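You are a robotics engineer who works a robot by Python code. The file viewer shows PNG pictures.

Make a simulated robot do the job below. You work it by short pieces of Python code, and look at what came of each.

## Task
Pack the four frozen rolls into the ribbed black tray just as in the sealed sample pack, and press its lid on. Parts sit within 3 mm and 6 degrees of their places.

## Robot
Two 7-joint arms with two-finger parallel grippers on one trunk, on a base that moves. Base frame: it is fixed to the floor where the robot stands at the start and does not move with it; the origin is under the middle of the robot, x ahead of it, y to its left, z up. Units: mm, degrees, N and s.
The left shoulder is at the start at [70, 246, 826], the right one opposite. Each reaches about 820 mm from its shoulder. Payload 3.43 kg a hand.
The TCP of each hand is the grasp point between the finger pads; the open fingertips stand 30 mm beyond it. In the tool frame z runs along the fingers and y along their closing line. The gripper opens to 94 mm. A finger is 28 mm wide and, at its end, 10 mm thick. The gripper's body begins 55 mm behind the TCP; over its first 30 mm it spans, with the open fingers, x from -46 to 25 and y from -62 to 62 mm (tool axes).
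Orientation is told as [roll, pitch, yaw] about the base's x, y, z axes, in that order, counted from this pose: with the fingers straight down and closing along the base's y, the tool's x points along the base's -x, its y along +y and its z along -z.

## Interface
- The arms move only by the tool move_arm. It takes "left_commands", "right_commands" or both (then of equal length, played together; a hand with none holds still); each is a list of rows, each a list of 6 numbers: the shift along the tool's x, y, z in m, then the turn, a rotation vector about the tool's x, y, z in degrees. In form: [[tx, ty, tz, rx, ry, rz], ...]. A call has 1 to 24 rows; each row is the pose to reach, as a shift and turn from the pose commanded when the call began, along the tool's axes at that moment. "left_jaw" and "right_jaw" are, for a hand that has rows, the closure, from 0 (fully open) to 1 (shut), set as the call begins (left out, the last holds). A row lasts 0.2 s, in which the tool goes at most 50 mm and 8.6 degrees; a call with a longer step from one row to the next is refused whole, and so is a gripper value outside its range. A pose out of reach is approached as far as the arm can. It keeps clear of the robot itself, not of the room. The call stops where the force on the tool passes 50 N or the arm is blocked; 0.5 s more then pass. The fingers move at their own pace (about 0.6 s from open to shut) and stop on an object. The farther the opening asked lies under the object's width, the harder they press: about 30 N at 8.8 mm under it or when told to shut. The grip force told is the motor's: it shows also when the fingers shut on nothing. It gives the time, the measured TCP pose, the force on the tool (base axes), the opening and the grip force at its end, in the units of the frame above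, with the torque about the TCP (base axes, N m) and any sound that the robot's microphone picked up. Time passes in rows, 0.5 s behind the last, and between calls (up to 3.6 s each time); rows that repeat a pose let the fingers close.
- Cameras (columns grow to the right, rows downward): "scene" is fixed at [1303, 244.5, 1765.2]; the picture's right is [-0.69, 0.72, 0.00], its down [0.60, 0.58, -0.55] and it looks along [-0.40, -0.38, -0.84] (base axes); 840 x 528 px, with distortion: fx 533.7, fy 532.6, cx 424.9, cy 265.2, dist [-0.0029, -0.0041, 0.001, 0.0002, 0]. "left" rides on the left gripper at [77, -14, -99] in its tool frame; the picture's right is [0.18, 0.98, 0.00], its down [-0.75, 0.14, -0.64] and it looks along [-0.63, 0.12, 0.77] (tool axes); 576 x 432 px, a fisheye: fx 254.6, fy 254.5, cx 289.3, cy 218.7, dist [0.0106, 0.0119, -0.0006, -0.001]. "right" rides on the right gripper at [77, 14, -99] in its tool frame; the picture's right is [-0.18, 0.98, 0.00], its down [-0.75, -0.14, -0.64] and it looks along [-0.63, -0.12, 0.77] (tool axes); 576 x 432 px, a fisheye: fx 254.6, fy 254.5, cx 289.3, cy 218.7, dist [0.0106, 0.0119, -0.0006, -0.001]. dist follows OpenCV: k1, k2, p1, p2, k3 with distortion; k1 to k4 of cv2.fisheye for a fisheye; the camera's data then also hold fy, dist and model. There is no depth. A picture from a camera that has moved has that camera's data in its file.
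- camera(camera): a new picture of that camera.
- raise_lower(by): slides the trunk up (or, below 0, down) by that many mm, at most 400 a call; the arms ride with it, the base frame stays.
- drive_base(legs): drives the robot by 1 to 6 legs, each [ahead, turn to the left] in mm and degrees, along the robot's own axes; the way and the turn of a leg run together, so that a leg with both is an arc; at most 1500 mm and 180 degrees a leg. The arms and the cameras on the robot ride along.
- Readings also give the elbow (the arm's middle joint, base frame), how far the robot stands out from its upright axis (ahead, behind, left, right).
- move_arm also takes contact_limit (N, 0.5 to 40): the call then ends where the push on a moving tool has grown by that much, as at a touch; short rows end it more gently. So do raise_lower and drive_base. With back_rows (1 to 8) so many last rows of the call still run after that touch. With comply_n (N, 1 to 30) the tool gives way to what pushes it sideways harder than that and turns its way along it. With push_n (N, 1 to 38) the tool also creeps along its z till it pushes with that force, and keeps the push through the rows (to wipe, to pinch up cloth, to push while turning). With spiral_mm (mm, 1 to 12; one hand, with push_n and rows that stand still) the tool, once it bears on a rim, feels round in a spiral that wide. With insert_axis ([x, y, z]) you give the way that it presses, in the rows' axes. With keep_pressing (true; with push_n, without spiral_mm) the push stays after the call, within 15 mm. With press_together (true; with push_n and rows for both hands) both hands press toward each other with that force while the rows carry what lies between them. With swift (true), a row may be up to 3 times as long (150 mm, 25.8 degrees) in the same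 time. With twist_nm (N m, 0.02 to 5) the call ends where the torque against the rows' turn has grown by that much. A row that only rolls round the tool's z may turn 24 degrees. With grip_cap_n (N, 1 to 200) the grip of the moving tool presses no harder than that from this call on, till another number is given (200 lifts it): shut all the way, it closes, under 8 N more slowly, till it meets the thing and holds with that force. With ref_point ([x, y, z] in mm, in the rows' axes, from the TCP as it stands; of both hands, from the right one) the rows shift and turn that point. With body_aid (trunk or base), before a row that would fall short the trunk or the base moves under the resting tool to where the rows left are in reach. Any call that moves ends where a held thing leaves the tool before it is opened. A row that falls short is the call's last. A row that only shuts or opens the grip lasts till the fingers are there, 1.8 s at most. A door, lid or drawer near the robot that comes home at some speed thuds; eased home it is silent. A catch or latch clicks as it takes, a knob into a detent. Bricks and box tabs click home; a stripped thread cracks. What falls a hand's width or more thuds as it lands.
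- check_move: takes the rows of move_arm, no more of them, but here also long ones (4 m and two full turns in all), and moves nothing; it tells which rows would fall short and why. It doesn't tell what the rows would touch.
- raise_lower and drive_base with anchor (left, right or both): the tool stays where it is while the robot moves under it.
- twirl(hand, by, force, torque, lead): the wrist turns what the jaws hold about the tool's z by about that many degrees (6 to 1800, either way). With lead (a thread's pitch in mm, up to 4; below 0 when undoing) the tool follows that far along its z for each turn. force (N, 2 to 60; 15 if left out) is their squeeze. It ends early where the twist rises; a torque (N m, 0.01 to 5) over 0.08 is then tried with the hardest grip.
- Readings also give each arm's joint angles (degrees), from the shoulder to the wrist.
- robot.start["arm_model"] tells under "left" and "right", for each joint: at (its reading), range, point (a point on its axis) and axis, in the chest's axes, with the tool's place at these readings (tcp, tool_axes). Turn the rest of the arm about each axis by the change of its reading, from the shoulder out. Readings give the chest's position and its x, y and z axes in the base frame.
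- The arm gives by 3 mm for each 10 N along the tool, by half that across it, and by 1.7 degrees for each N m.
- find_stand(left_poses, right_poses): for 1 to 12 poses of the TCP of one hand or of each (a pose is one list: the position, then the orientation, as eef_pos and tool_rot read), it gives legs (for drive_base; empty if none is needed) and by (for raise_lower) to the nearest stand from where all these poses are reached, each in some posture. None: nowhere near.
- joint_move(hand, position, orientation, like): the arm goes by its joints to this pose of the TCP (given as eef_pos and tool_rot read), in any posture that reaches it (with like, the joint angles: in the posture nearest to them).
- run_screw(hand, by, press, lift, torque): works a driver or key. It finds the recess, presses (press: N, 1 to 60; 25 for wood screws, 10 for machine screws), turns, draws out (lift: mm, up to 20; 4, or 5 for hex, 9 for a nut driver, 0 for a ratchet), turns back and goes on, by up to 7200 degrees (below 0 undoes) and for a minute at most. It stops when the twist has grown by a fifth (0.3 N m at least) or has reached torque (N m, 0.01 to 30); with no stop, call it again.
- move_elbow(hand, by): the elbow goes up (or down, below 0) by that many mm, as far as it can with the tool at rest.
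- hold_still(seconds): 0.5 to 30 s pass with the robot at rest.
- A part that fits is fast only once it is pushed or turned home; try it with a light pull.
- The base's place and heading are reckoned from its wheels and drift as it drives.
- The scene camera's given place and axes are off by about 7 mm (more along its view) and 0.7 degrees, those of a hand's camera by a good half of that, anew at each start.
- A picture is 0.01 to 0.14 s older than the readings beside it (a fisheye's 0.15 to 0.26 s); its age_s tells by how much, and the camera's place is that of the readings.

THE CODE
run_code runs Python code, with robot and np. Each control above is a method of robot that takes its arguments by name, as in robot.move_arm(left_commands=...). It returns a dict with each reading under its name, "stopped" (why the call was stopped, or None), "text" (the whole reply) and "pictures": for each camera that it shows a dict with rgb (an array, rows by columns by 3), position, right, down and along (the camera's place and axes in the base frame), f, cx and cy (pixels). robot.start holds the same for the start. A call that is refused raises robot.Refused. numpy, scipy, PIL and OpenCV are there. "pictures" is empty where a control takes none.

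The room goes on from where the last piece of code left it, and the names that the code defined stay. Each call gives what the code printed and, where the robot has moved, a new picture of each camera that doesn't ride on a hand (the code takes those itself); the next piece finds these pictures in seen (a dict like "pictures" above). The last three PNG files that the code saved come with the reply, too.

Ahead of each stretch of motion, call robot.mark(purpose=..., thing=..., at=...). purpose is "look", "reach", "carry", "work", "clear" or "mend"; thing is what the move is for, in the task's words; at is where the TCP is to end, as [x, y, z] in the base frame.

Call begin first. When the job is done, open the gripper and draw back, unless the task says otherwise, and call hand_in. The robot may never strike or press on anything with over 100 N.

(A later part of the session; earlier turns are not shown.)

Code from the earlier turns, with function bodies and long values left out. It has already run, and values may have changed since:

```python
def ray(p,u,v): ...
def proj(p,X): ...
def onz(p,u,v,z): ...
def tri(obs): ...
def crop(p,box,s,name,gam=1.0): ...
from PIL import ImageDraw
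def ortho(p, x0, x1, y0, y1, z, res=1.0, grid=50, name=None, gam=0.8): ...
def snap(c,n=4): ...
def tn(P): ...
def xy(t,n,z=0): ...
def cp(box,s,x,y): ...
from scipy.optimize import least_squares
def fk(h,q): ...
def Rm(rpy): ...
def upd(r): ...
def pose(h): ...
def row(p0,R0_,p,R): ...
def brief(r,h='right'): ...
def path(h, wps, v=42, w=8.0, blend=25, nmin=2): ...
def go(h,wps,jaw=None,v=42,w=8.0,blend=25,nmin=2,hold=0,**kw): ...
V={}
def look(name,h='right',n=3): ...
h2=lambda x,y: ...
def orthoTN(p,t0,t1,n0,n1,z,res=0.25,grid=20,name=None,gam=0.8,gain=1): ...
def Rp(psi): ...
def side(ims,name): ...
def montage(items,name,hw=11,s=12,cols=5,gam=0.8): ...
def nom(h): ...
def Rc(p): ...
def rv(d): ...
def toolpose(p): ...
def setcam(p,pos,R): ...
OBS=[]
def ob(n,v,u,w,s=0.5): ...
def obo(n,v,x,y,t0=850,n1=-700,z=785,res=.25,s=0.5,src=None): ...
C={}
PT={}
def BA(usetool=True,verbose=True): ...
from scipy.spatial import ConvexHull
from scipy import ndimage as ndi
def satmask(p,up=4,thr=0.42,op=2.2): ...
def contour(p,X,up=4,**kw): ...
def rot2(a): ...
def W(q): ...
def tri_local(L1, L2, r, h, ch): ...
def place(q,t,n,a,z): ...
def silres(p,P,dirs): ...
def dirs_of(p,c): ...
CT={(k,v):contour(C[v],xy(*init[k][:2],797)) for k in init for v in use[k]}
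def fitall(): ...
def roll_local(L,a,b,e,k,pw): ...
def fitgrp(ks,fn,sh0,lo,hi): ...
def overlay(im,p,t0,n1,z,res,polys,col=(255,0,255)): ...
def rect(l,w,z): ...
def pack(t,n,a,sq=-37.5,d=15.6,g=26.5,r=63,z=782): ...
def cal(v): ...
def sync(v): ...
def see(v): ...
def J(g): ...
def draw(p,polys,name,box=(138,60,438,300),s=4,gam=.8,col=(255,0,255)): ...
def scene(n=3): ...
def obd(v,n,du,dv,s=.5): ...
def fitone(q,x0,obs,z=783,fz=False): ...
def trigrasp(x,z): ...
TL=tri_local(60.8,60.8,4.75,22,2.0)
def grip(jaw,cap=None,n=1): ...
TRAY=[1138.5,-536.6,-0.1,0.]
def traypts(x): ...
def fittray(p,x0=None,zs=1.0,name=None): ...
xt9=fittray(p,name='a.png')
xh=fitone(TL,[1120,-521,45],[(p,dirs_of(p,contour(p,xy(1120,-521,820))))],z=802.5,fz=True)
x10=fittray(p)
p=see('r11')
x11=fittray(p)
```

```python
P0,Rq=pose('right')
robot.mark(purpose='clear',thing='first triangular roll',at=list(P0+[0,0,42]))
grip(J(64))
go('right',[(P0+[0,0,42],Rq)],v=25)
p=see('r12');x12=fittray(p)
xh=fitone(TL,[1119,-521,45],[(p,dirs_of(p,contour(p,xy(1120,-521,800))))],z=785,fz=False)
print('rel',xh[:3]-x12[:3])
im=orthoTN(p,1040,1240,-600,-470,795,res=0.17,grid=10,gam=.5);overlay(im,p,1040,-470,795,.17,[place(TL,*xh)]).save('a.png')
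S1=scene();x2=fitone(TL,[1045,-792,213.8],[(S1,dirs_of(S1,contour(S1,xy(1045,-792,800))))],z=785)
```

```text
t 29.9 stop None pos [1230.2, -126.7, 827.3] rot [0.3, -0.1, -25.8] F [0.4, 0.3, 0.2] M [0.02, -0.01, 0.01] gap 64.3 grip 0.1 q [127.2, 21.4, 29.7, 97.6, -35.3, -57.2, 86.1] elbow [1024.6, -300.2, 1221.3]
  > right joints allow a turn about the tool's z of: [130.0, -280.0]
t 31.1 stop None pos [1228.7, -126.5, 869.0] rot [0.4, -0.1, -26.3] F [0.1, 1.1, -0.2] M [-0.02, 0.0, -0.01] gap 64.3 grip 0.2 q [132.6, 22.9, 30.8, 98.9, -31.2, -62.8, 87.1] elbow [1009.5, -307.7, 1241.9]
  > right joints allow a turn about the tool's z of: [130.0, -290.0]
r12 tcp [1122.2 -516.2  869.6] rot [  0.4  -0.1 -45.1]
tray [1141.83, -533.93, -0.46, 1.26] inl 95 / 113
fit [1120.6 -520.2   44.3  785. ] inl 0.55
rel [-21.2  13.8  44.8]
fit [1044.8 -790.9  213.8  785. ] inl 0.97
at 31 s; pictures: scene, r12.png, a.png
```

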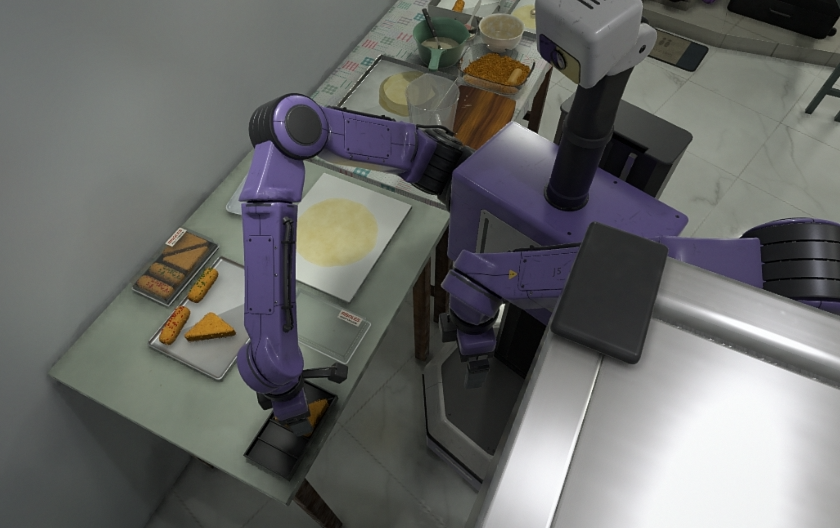

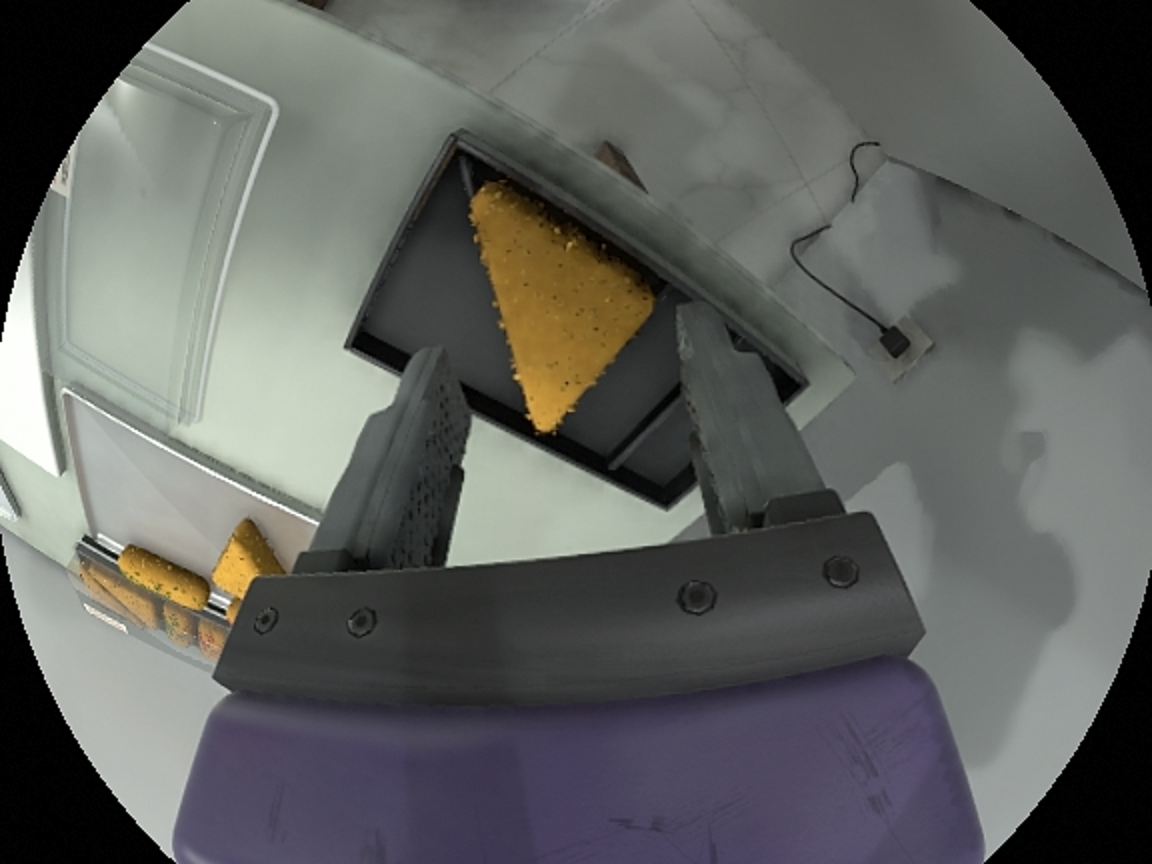

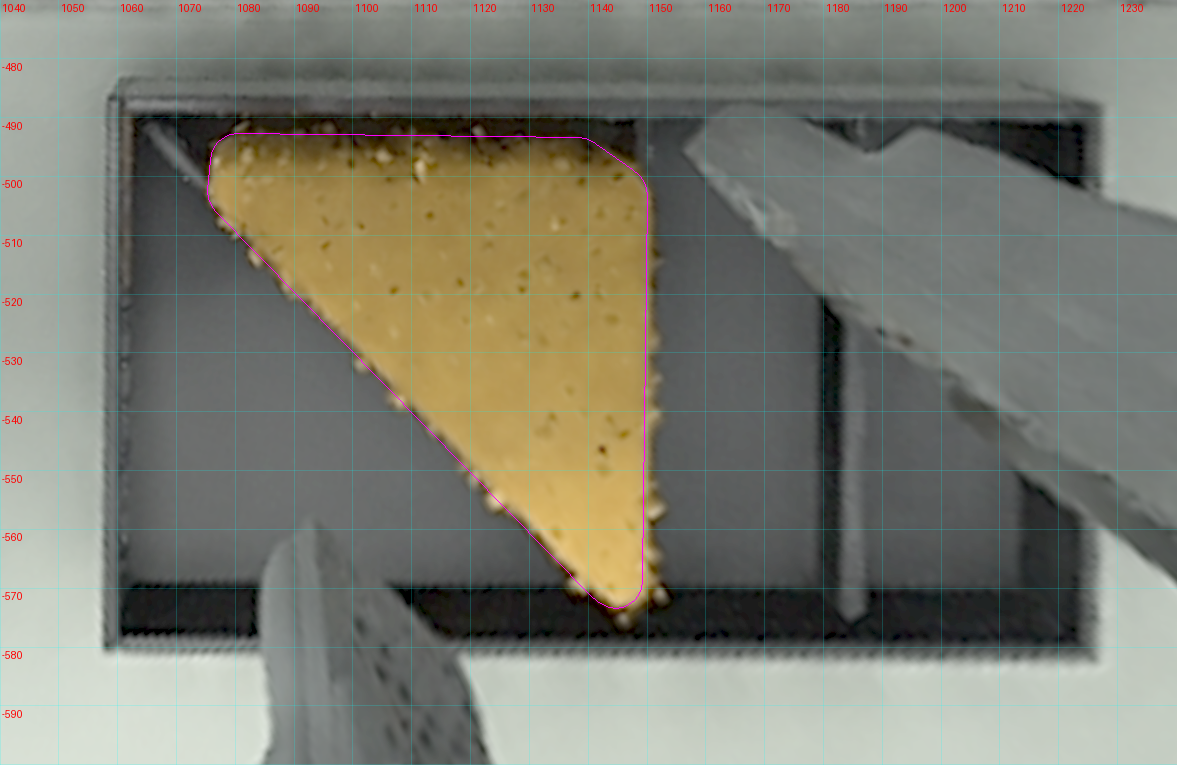

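```python
robot.mark(purpose='mend',thing='first triangular roll',at=list(xy(1132,-507.8,832)))
r=go('right',[(xy(1127,-512.8,845),Rp(-45.4)),(xy(1127,-512.8,832),Rp(-45.4))],v=14,blend=5)
TRAY=[1142.2,-534.3,-0.4,0]
p=see('r13');xT=fittray(p)
def rel(xh,xT): return np.r_[rot2(-xT[2])@(xh[:2]-xT[:2]),xh[2]-xT[2]]
xh=fitone(TL,[1120,-520,45],[(p,dirs_of(p,contour(p,xy(1120,-521,800))))],z=785+xT[3])
print('rel',rel(xh,xT),tn(p['tcp'])[:2]-xT[:2])
```

```text
t 32.3 stop None pos [1231.7, -121.3, 831.4] rot [-0.2, 0.1, -26.7] F [-0.2, -0.2, 0.1] M [-0.02, -0.03, -0.01] gap 64.3 grip 0.1 q [127.5, 20.0, 29.7, 96.4, -33.0, -58.4, 86.6] elbow [1025.6, -292.8, 1224.1]
  > right joints allow a turn about the tool's z of: [130.0, -290.0]
r13 tcp [1126.8 -512.   831.8] rot [ -0.1   0.2 -45.6]
tray [1140.89, -532.68, -0.28, -1.29] inl 76 / 82
fit [1119.9 -518.5   44.4  783.7] inl 0.48
rel [-21.   14.1  44.7] [-14.1  20.6]
at 32 s; pictures: scene, r13.png
```

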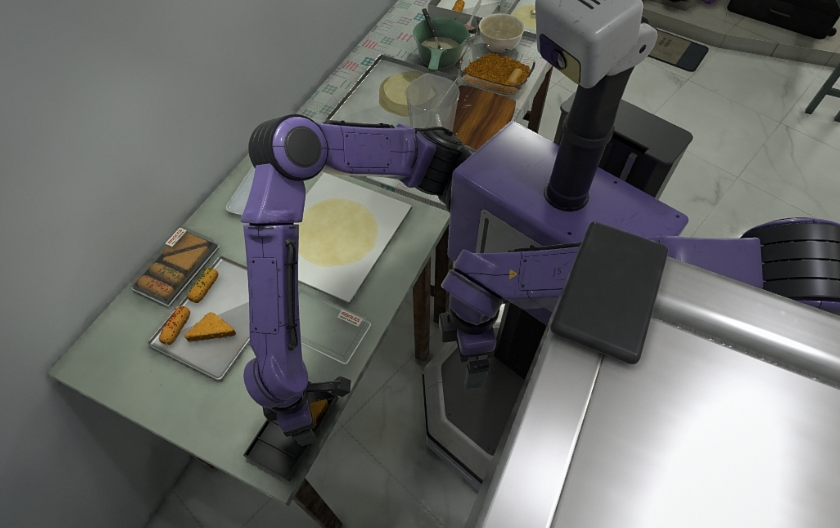

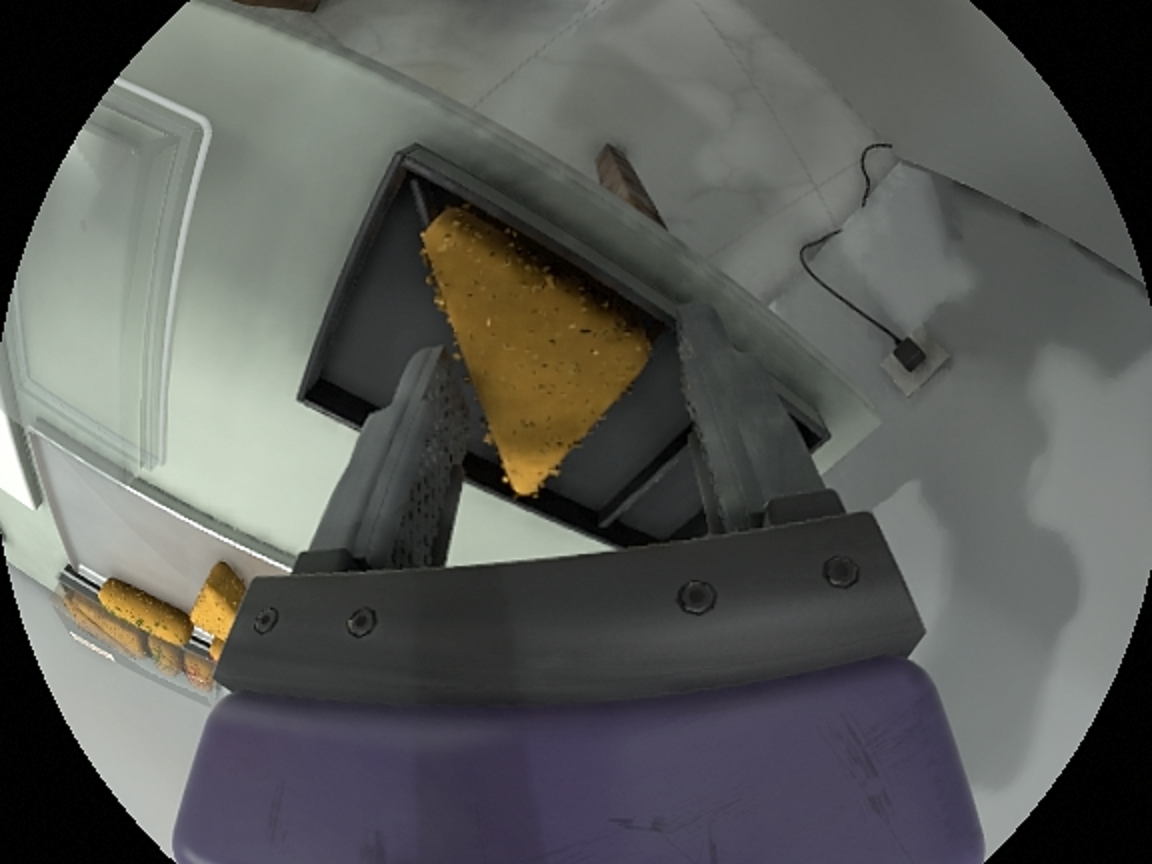

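```python
P0,Rq=pose('right')
r=go('right',[(P0+xy(4.0,5.9,-0.5),Rq)],v=3.5)
p=see('r14');xT=fittray(p)
xh=fitone(TL,[1122,-516,45],[(p,dirs_of(p,contour(p,xy(1120,-521,800))))],z=785+xT[3])
print('rel',rel(xh,xT),tn(p['tcp'])[:2]-xT[:2])
im=orthoTN(p,1040,1240,-600,-470,795,res=0.17,grid=10,gam=.5);overlay(im,p,1040,-470,795,.17,[place(TL,*xh)]).save('a.png')
```

```text
t 33.3 stop None pos [1235.3, -116.8, 831.2] rot [-0.2, 0.1, -26.7] F [0.0, 0.1, -0.2] M [-0.03, 0.0, 0.02] gap 64.6 grip 0.1 q [126.9, 18.9, 30.2, 95.3, -32.5, -58.6, 86.8] elbow [1026.7, -285.8, 1222.1]
  > right joints allow a turn about the tool's z of: [130.0, -290.0]
r14 tcp [1131.7 -507.6  831.3] rot [ -0.2   0.1 -45.6]
tray [1142.17, -532.8, -0.32, 0.03] inl 73 / 82
fit [1123.2 -517.1   44.4  785. ] inl 0.55
rel [-19.1  15.6  44.7] [-10.5  25.2]
at 33 s; pictures: scene, r14.png, a.png
```

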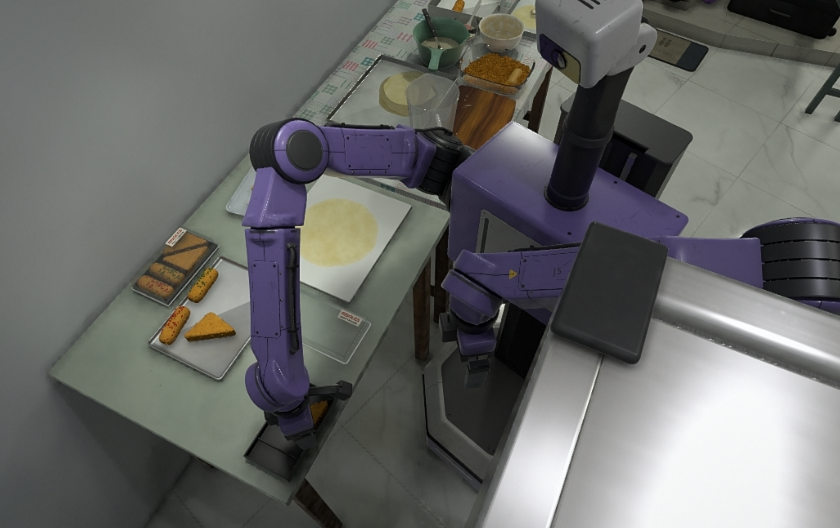

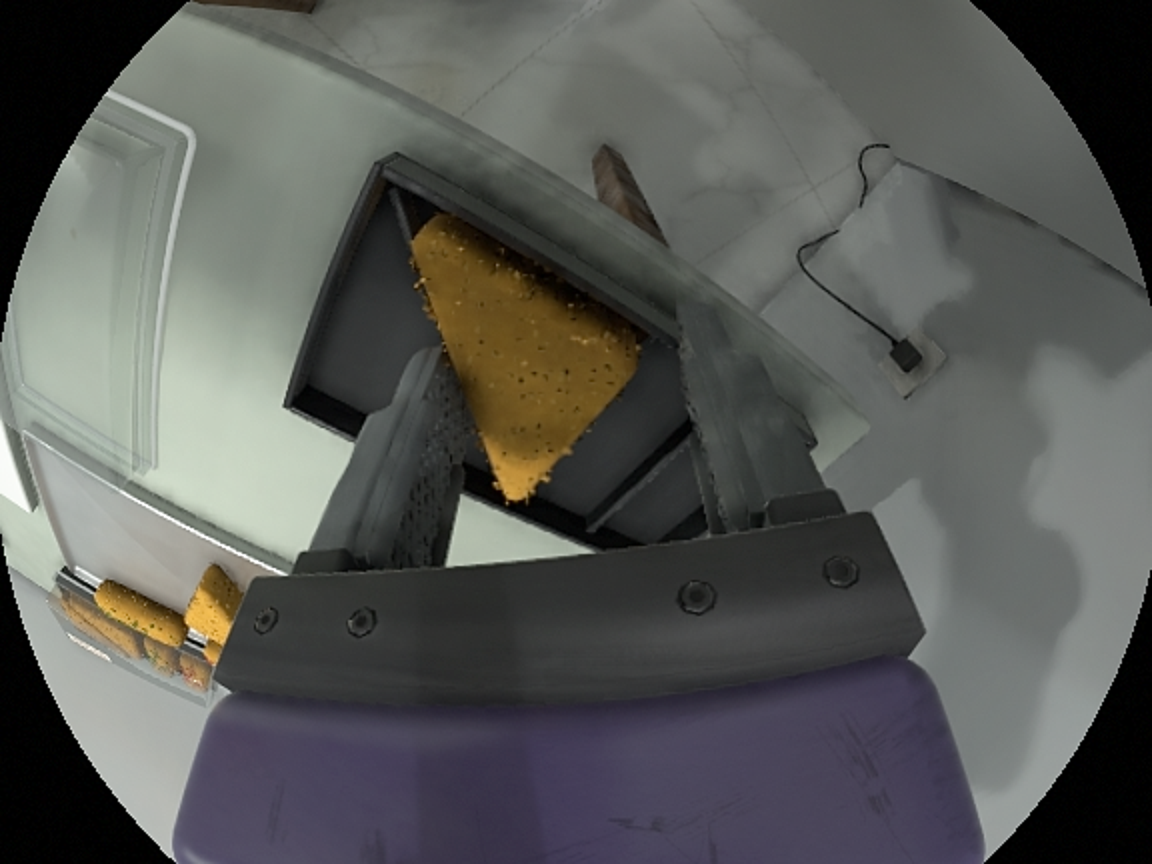

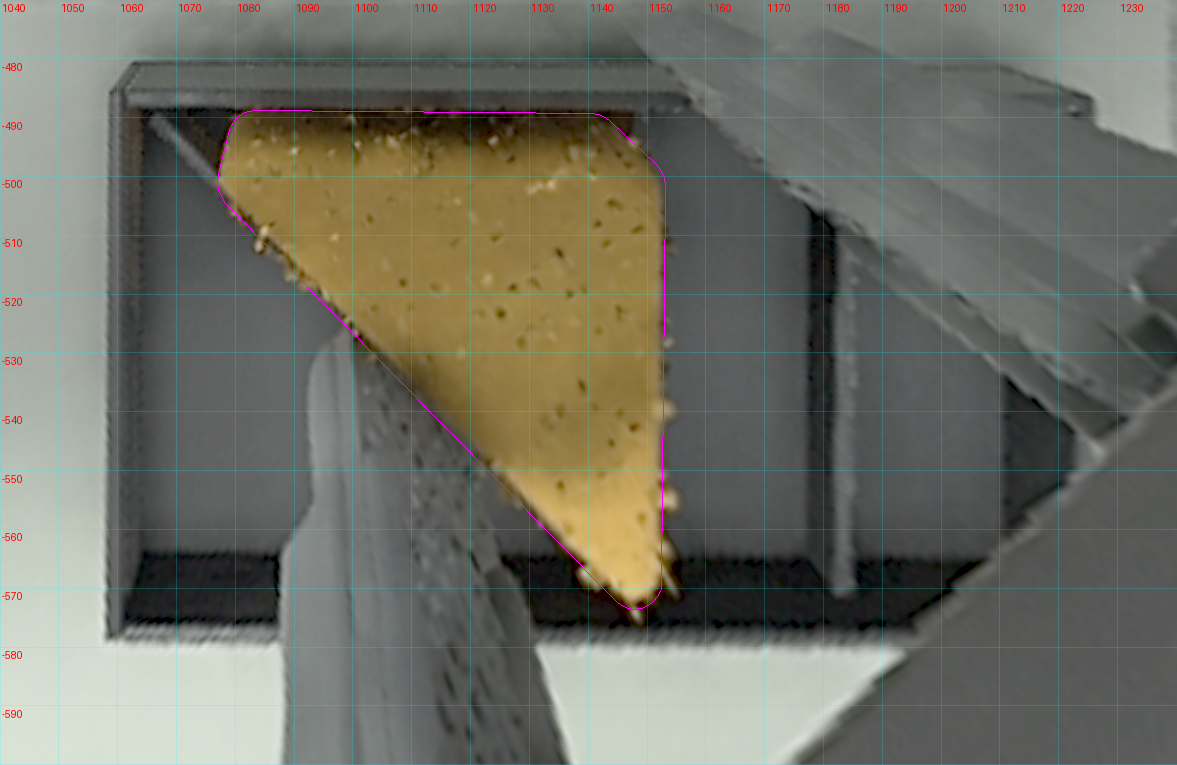

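```python
P0,Rq=pose('right')
r=go('right',[(P0+xy(0.4,2.6,0),Rq)],v=3.5)
TRAY=list(xT[:3])+[0]
p=see('r15');xT=fittray(p)
xh=fitone(TL,[1122,-516,45],[(p,dirs_of(p,contour(p,xy(1120,-521,800))))],z=785+xT[3])
print('rel',rel(xh,xT),tn(p['tcp'])[:2]-xT[:2])
im=orthoTN(p,1040,1240,-600,-470,795,res=0.17,grid=10,gam=.5);overlay(im,p,1040,-470,795,.17,[place(TL,*xh)]).save('a.png')
```

```text
t 34.0 stop None pos [1234.6, -111.4, 831.1] rot [-0.2, 0.1, -26.7] F [-0.2, 0.0, -0.8] M [0.0, 0.01, 0.03] gap 64.6 grip 0.4 q [126.9, 18.6, 30.3, 95.5, -32.4, -58.4, 87.1] elbow [1026.2, -285.0, 1224.2]
  > right joints allow a turn about the tool's z of: [130.0, -290.0]
r15 tcp [1131.8 -503.9  831. ] rot [ -0.2   0.1 -45.5]
tray [1142.02, -533.42, -0.3, -2.92] inl 71 / 80
fit [1125.2 -516.8   44.7  782.1] inl 0.49
rel [-16.9  16.5  45. ] [-10.2  29.5]
at 34 s; pictures: scene, r15.png, a.png
```

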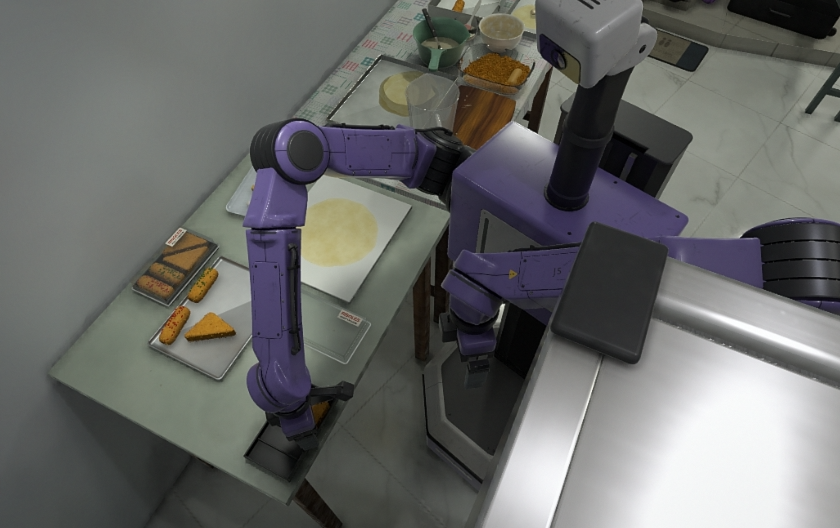

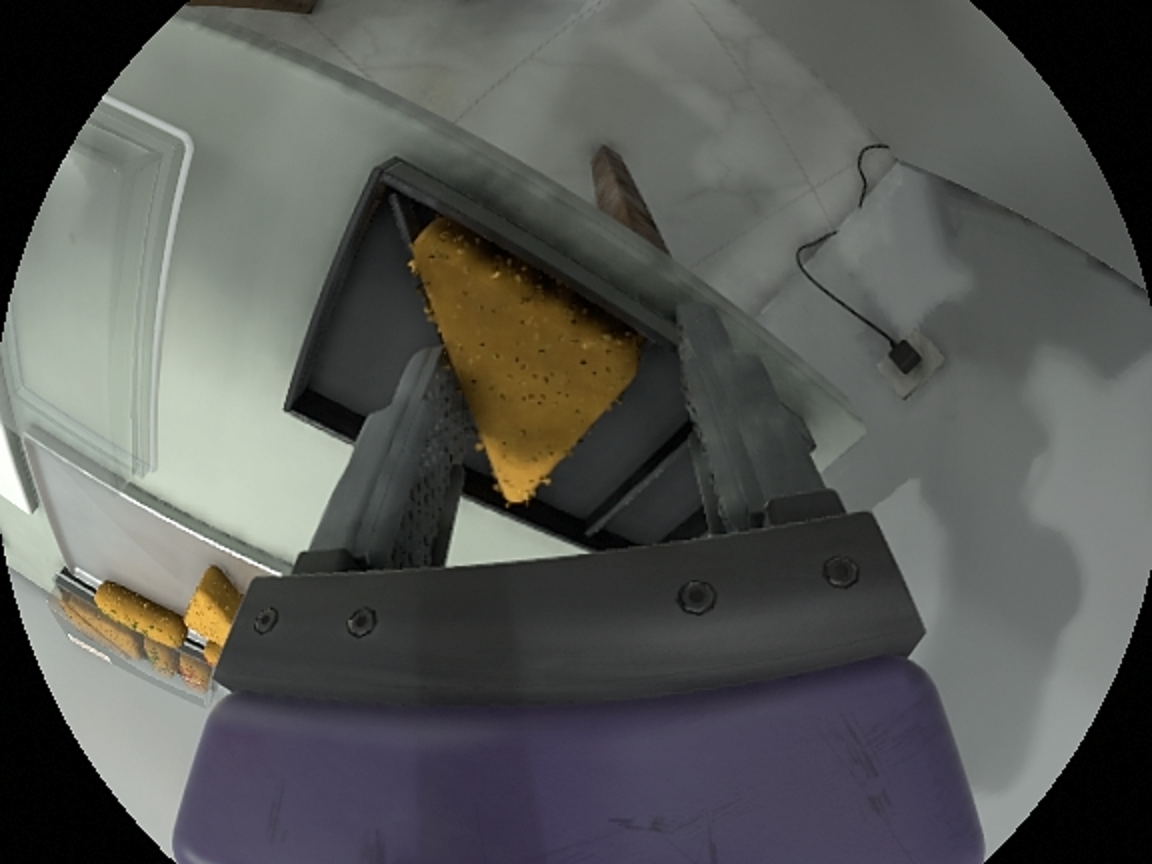

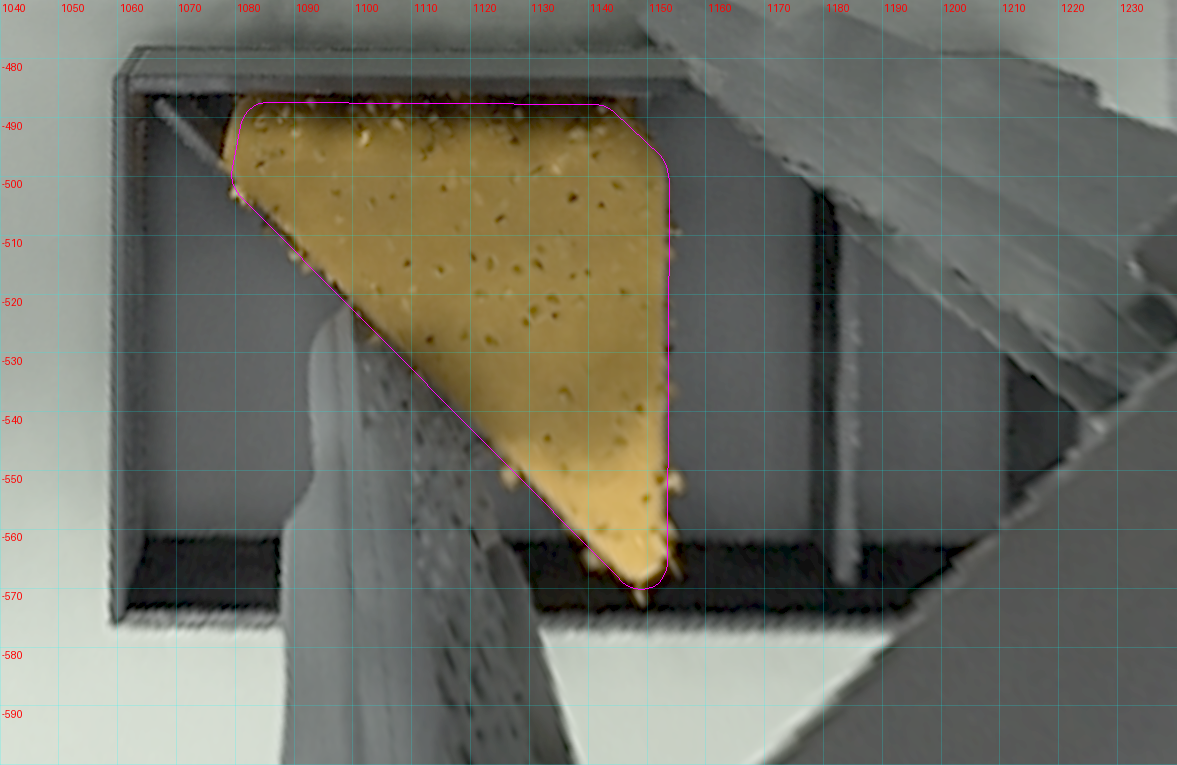

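```python
def fittray(p,x0=None,name=None,rngs=(7,3)):
    x=np.array(TRAY if x0 is None else x0,float)[:3];g=p['rgb'].astype(np.float32).mean(2);sat=(p['rgb'].max(2)-p['rgb'].min(2).astype(float))/(p['rgb'].max(2)+8.)
    for rng in rngs:
        P=traypts([*x,0]);D=P-p['position'];P=P[ConvexHull(D[:,:2]/D[:,2:]).vertices];cen=proj(p,P.mean(0))[0];pts=[]
        for a,b in zip(P,np.roll(P,-1,0)):
            L=np.linalg.norm(b-a)
            if L<30: continue
            for f in np.arange(4,L-3,2.)/L:
                u,u2=proj(p,[a+f*(b-a),a+(f+.01)*(b-a)]);d=(u2-u)/np.linalg.norm(u2-u);n=np.array([d[1],-d[0]])
                if n@(u-cen)<0:n=-n
                if not(8<u[0]<g.shape[1]-8 and 8<u[1]<g.shape[0]-8): continue
                ss=np.arange(-rng-3,rng+3.01,.25);q=u+ss[:,None]*n;pr=np.mean([ndi.map_coordinates(g,(q+k*d).T[::-1],order=1) for k in(-1,0,1)],0)
                gr=ndi.gaussian_filter1d(pr,2.5,order=1);i=12+np.argmax(gr[12:-12])
                if pr[i+10]-pr[i-8]>10 and pr[i+10]>1.25*pr[i-8] and ndi.map_coordinates(sat,q[[i-8,i+10]].T[::-1],order=1).max()<.35: pts.append(q[i])
        pts=np.array(pts);d=dirs_of(p,pts)
        s=least_squares(lambda x:silres(p,traypts([*x,0]),d),x,loss='cauchy',f_scale=.7);x=s.x
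    print('tray',x.round(2).tolist(),'inl',(np.abs(s.fun)<.8).sum(),'/',len(pts))
    if name:
        im=crop(p,(0,0,576,330),2.2,name,.7);dd=ImageDraw.Draw(im)
        for (u,v),e in zip((pts+.5)*2.2,s.fun): dd.ellipse([u-1,v-1,u+1,v+1],fill=(0,255,0) if abs(e)<.8 else(255,0,0))
        im.save(name)
    return np.r_[x,0]
for v in['r11','r12','r13','r14','r15']:
    p=C[v];xT=fittray(p,[1138,-537,0] if v=='r11' else None)
    xh=fitone(TL,[1121,-518,45],[(p,dirs_of(p,contour(p,xy(1120,-521,800))))],z=785)
    print(v,'rel',rel(xh,xT),tn(p['tcp'])[:2]-xT[:2])
fittray(C['S'],[1138,-537,0],rngs=(3,2));fittray(scene(),xT,rngs=(3,2))
```

```text
tray [1137.91, -537.47, 0.21] inl 104 / 130
fit [1118.8 -521.8   44.8  785. ] inl 0.55
r11 rel [-19.1  15.7  44.6] [-14.9  21.4]
tray [1141.71, -536.64, -0.32] inl 110 / 207
fit [1120.6 -520.2   44.3  785. ] inl 0.55
r12 rel [-21.2  16.4  44.6] [-19.5  20.5]
tray [1141.18, -530.95, -0.08] inl 93 / 161
fit [1119.7 -517.8   44.4  785. ] inl 0.52
r13 rel [-21.5  13.1  44.5] [-14.4  18.9]
tray [1142.15, -532.63, -0.37] inl 97 / 126
fit [1123.2 -517.1   44.4  785. ] inl 0.55
r14 rel [-19.1  15.4  44.8] [-10.5  25. ]
tray [1142.79, -530.07, -0.36] inl 97 / 124
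fit [1123.9 -514.    44.7  785. ] inl 0.56
r15 rel [-19.   15.9  45.1] [-11.   26.2]
tray [1139.94, -536.41, 0.04] inl 206 / 250
tray [1148.25, -531.41, -0.94] inl 102 / 150
at 34 s; pictures: none, as the robot has not moved
```

```python
TRAY=[1142.9,-530.2,-0.35,0]
P0,Rq=pose('right');x2=np.array([1045.2,-792.3,213.8,785]);G=trigrasp(x2,830.5)
robot.mark(purpose='reach',thing='second triangular roll',at=list(G))
go('right',[(P0+xy(-4,-4,36),Rq),(G+xy(6,20,42),Rp(-55)),(G+[0,0,21],Rp(-56.2))],v=40,blend=16)
p=see('r16')
x2=fitone(TL,x2[:3],[(p,dirs_of(p,contour(p,xy(1045,-792,800))))],z=785)
draw(p,[place(TL,*x2)],'a.png')
```

```text
t 36.5 stop None pos [1240.7, -418.7, 851.8] rot [0.2, 0.3, -37.7] F [0.0, 0.0, 0.0] M [0.01, -0.01, 0.0] gap 64.5 grip 0.2 q [138.6, 52.6, 12.3, 86.2, -35.8, -71.5, 65.5] elbow [943.0, -438.9, 1193.8]
  > right joints allow a turn about the tool's z of: [160.0, -250.0]
r16 tcp [1038.6 -796.5  852.3] rot [  0.2   0.3 -56.4]
fit [1043.7 -793.1  214.   785. ] inl 0.83
at 37 s; pictures: scene, r16.png, a.png
```

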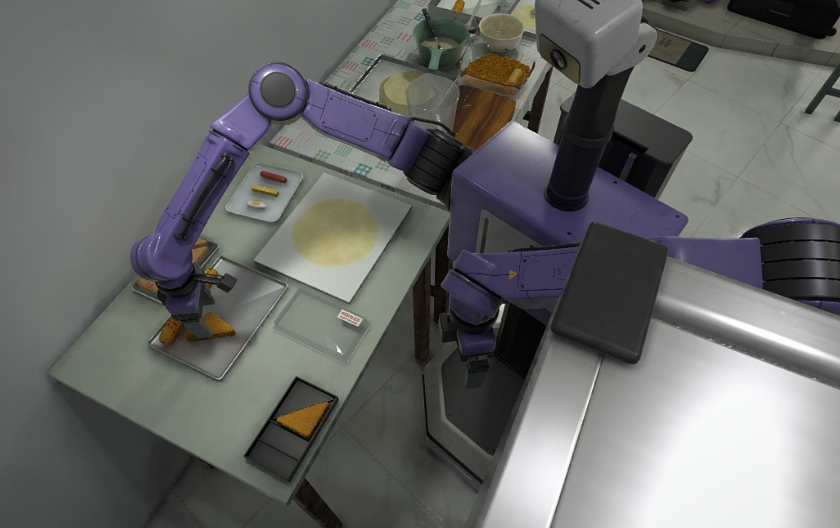

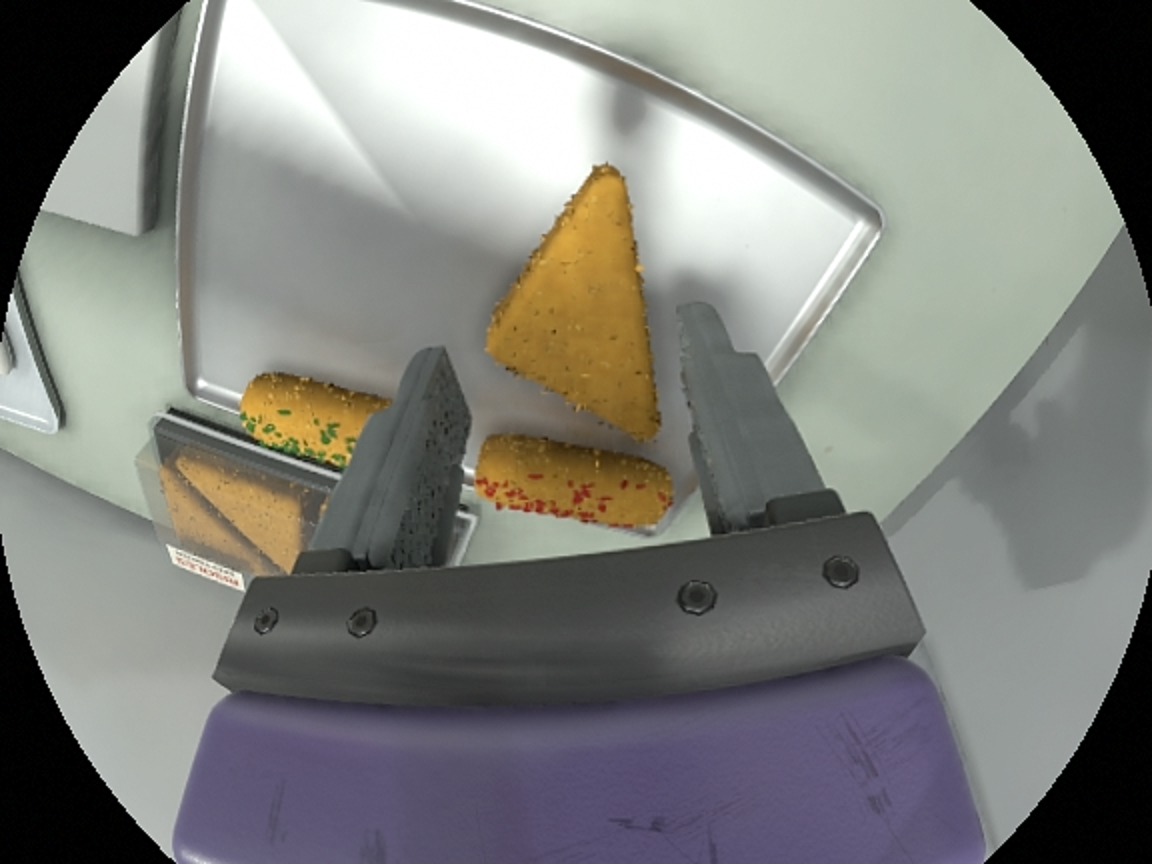

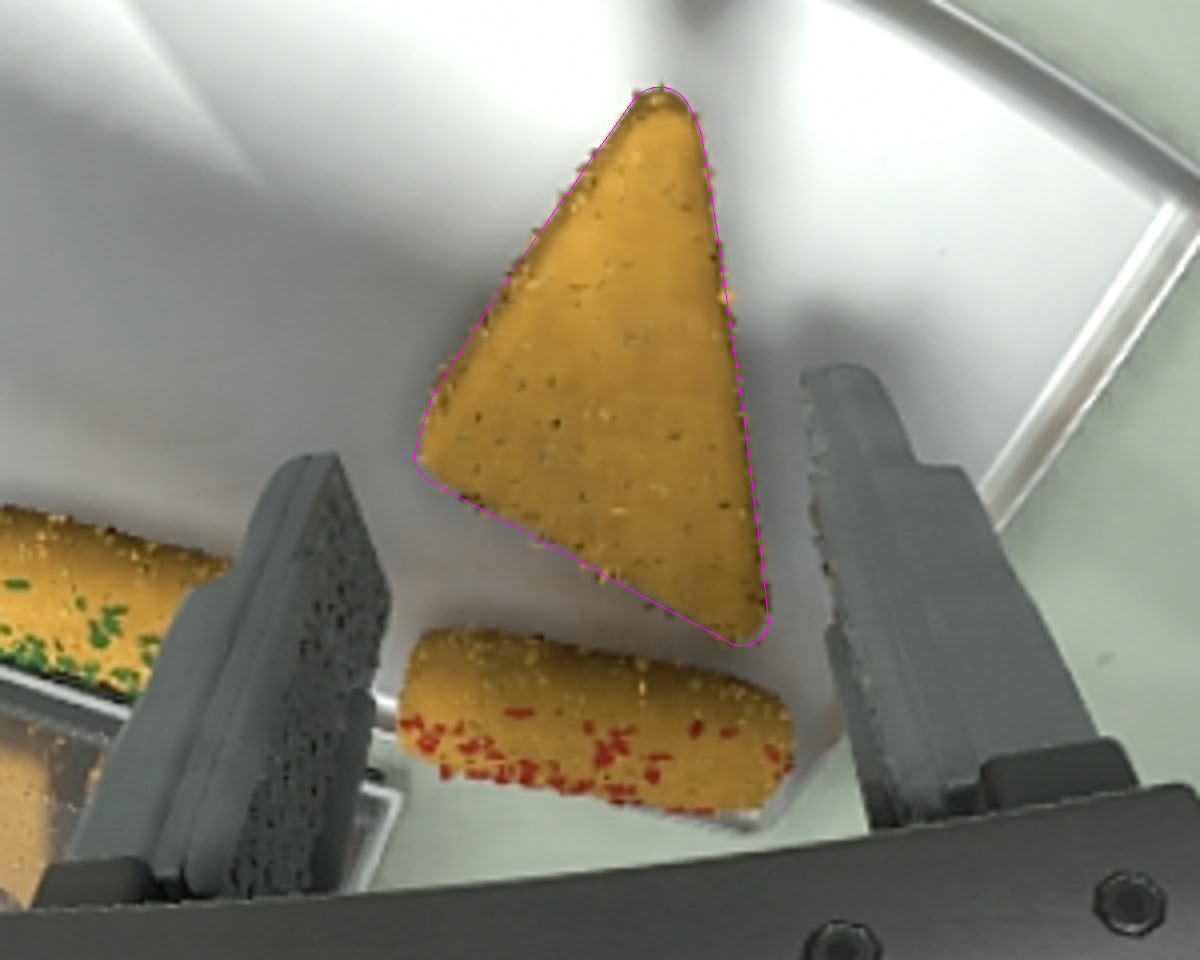

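```python
p=C['r16']
montage([(n,p,*proj(p,PT[n])[0]) for n in ['g1','g5','g6','g7','d1','d2','d3','d4','board']]+[(n,C['r5'],*proj(C['r5'],PT[n])[0]) for n in ['g1','g2','g3','g6','d1','d2','d4','boardb','lab1','lab2','lab4']],'a.png')
im=orthoTN(p,850,1000,-1030,-885,805,res=0.15,grid=10,gam=.8)
overlay(im,p,850,-885,805,.15,pack(951.5,-960.5,0,sq=-36.8,d=17,g=27.6,r=64.2,z=784)[:2]);overlay(im,p,850,-885,805,.15,[place(rect(168,93.8,z),951.5,-960.5,0,0) for z in(779,795)],(0,255,0));im.save('b.png')
S1=scene();xT=fittray(S1,[1145,-530,0],rngs=(3,2));xh=fitone(TL,[1125,-514,45],[(S1,dirs_of(S1,contour(S1,xy(1125,-514,800))))],z=785);print(rel(xh,xT))
im=orthoTN(S1,1040,1240,-600,-470,795,res=0.2,grid=10,gam=.5);overlay(im,S1,1040,-470,795,.2,[place(TL,*xh),place(rect(168,93.8,795),*xT)]).save('c.png')
```

```text
tray [1144.42, -531.44, -0.75] inl 206 / 250
fit [1125.8 -516.5   44.2  785. ] inl 0.99
[-18.8  14.7  45. ]
at 37 s; pictures: a.png, b.png, c.png
```

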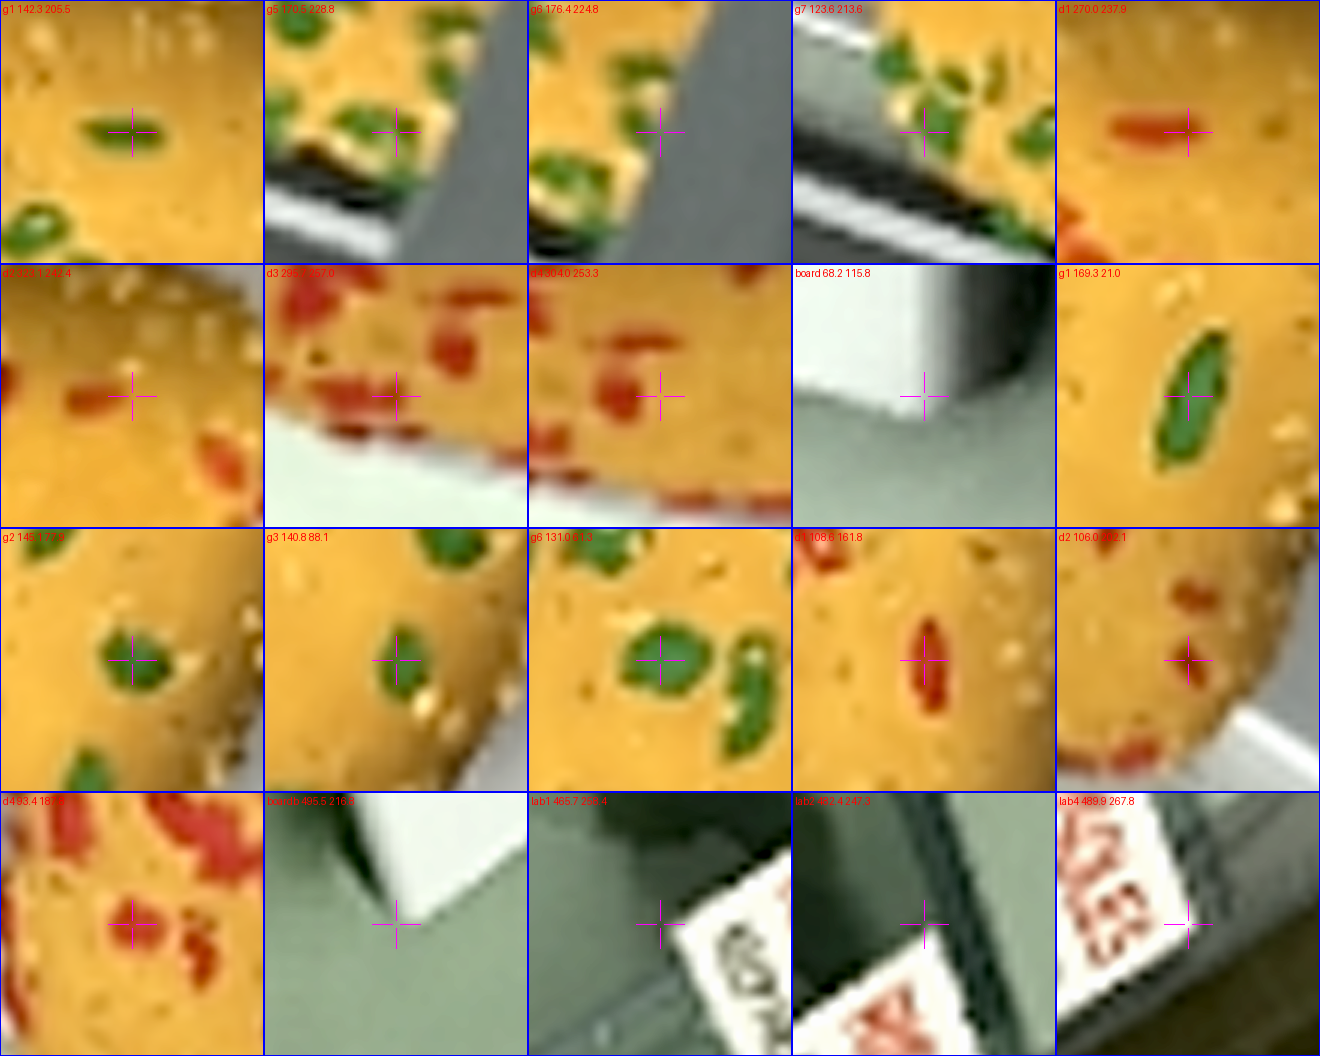

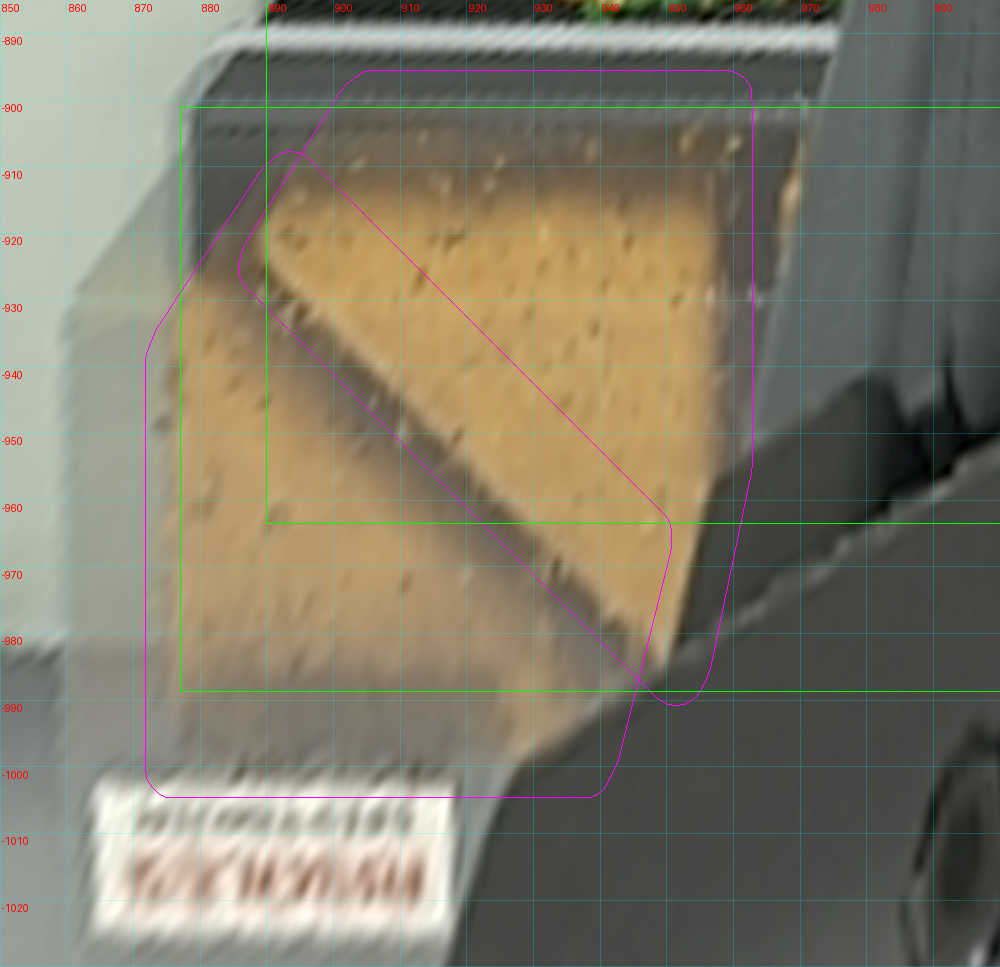

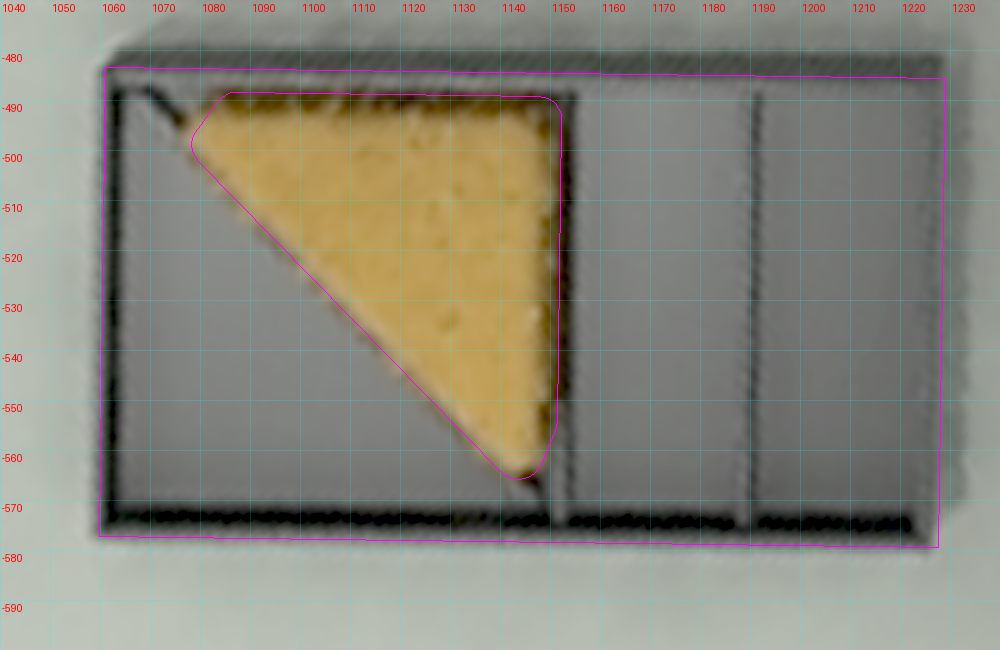

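```python
for n,du,dv in [('g1',-.6,.2),('g5',-1.7,-.2),('g7',.6,-.4),('d1',-2.7,-.1),('d2',-3.2,.2),('d3',-3.2,0),('d4',-3.4,-.1)]: obd('r16',n,du,dv)
for n,du,dv in [('g1',.2,.3),('g2',.4,.1),('g3',.5,.3),('g6',.5,0),('d1',.4,.5),('d2',.3,.6),('d4',.3,.1),('boardb',.7,.3),('lab1',.6,.3),('lab2',.9,0),('lab4',.7,0)]: obd('r5',n,du,dv)
Vall=V;V={k:v for k,v in Vall.items() if any(o[1]==k for o in OBS)}
s=BA(True,True);used=list(V);V=Vall
for k in V:
    if k not in used: cal(k)
p=C['r16'];sync('r16')
CT['t2','r16']=contour(p,xy(1045,-792,800));CT['r','r16']=contour(p,xy(1070,-862,800));CT['r','r5']=contour(C['r5'],xy(1070,-862,800))
xt=fitgrp(['t1','t2'],tri_local,[60,60,5,22,3],[50,50,4,15,1],[70,70,9,30,4.5])
xr=fitgrp(['g','r'],roll_local,[81,15,14,10,.5,2.2],[70,10,10,3,0,1.9],[90,20,20,20,.9,5])
TL=tri_local(*xt[6:11]);ZT=xt[11];RL=roll_local(*xr[6:12]);ZR=xr[12]
x2=fitone(TL,x2[:3],[(p,dirs_of(p,contour(p,xy(1045,-792,800))))],z=ZT)
G=trigrasp(x2,830.5)
r=go('right',[(G,Rp(x2[2]-270))],v=10,contact_limit=6)
p=see('r17');draw(p,[place(TL,*x2)],'a.png')
```

```text
cost 40.9 n 157
he right [2.84, -2.52, 6.07, -0.18, 0.33, 0.18] sd [0.31, 0.52, 0.65, 0.13, 0.1, 0.09]
left [2.79, -2.17, -6.2, 0.46, 0.26, -0.41] scene [-2.34, 1.84, 7.94, 0.34, 0.02, -0.26] tool [ 13.5  29.8 -13.4  30.   24.2  38.6 -62.9  21.2]
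r1 rms 0.25 [] [0.3, 0.4, -0.01, -0.08, -0.07, 0.04]
l1 rms 0.33 [] [0.01, 0.05, -0.03, -0.01, 0.03, -0.02]
r2 rms 0.31 [] [-0.68, -0.35, -0.3, -0.05, 0.04, 0.04]
r3 rms 0.42 [('tab', array([-1.3, -1.2]))] [0.8, -0.3, 0.17, 0.05, 0.02, 0.08]
S rms 0.5 [('tr11', array([-1.4, -1.2]))] 
r4 rms 0.14 [] [-1.05, 0.43, -0.02, -0.04, -0.02, -0.16]
r5 rms 0.09 [] [0.03, -0.24, -0.35, 0.0, 0.01, 0.05]
r8 rms 0.14 [] [-0.0, -0.45, 0.09, 0.03, 0.0, -0.04]
r16 rms 0.19 [] [0.41, 0.48, 0.43, -0.0, -0.02, -0.02]
board [ 866.2 -816.5  788.7] [0.7 0.7 1. ]
boardb [ 868.1 -568.3  788.7] [0.7 0.7 0.9]
d1 [1050.5 -855.2  807.3] [0.6 0.4 0.9]
d2 [1091.3 -846.2  805.1] [0.8 0.4 1. ]
d3 [1076.5 -866.5  808.6] [0.8 0.5 1. ]
d4 [1080.3 -859.3  809.3] [0.8 0.4 1. ]
g1 [ 949.5 -863.6  805.9] [0.4 0.5 1. ]
g2 [ 984.2 -858.2  804.7] [0.7 0.4 1.2]
g3 [ 991.3 -857.5  804.2] [0.7 0.4 1.2]
g4 [1001.3 -859.5  805.7] [0.9 0.5 1.2]
g5 [ 974.7 -876.8  807.8] [0.5 0.5 1. ]
g6 [ 979.3 -869.8  808.4] [0.7 0.5 1.2]
g7 [ 934.  -876.8  807.5] [0.5 0.5 1. ]
lab1 [ 918.3 -567.2  808.5] [0.6 0.6 1. ]
lab2 [ 897.7 -567.   808.3] [0.6 0.6 1. ]
lab3 [ 918.9 -516.8  808.3] [0.7 0.7 1.4]
lab4 [ 898.5 -516.3  808.5] [0.7 0.8 1.1]
tab [ 1259.1 -1030.3   779.6] [2.7 2.1 2.5]
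tr00 [1054.1 -583.4  794.9] [0.6 0.9 1.1]
tr00b [1053.8 -585.4  780.7] [0.9 0.8 2.3]
tr01 [1054.3 -489.4  794.9] [0.6 0.5 1.1]
tr01b [1054.2 -489.6  778.2] [0.6 0.5 1.2]
tr10 [1222.2 -583.8  794.9] [0.9 0.6 1.1]
tr11 [1222.7 -489.9  794.9] [1.  0.7 1.1]
[[ 945.2 -788.3  144.6]
 [1044.4 -792.7  213.6]] shape [60.52, 59.67, 4.9, 26.68, 4.39] z0 781.595338822064 0.47058358361845043
[[ 967.6 -872.4    4.8]
 [1069.8 -862.7    9. ]] shape [80.84, 14.96, 13.49, 16.19, 0.59, 2.42] z0 782.0828063773806 0.45160623620325124
fit [1044.4 -792.9  213.5  781.6] inl 0.95
t 38.0 stop None pos [1239.3, -419.3, 829.8] rot [-0.1, -0.3, -37.6] F [0.0, -0.5, -0.3] M [-0.01, 0.01, 0.0] gap 64.5 grip 0.1 q [135.7, 52.3, 12.2, 86.1, -37.6, -67.6, 64.6] elbow [943.5, -439.5, 1181.2]
  > right joints allow a turn about the tool's z of: [160.0, -250.0]
r17 tcp [1037.6 -796.7  830.8] rot [ -0.   -0.2 -56.4]
at 38 s; pictures: scene, r17.png, a.png
```

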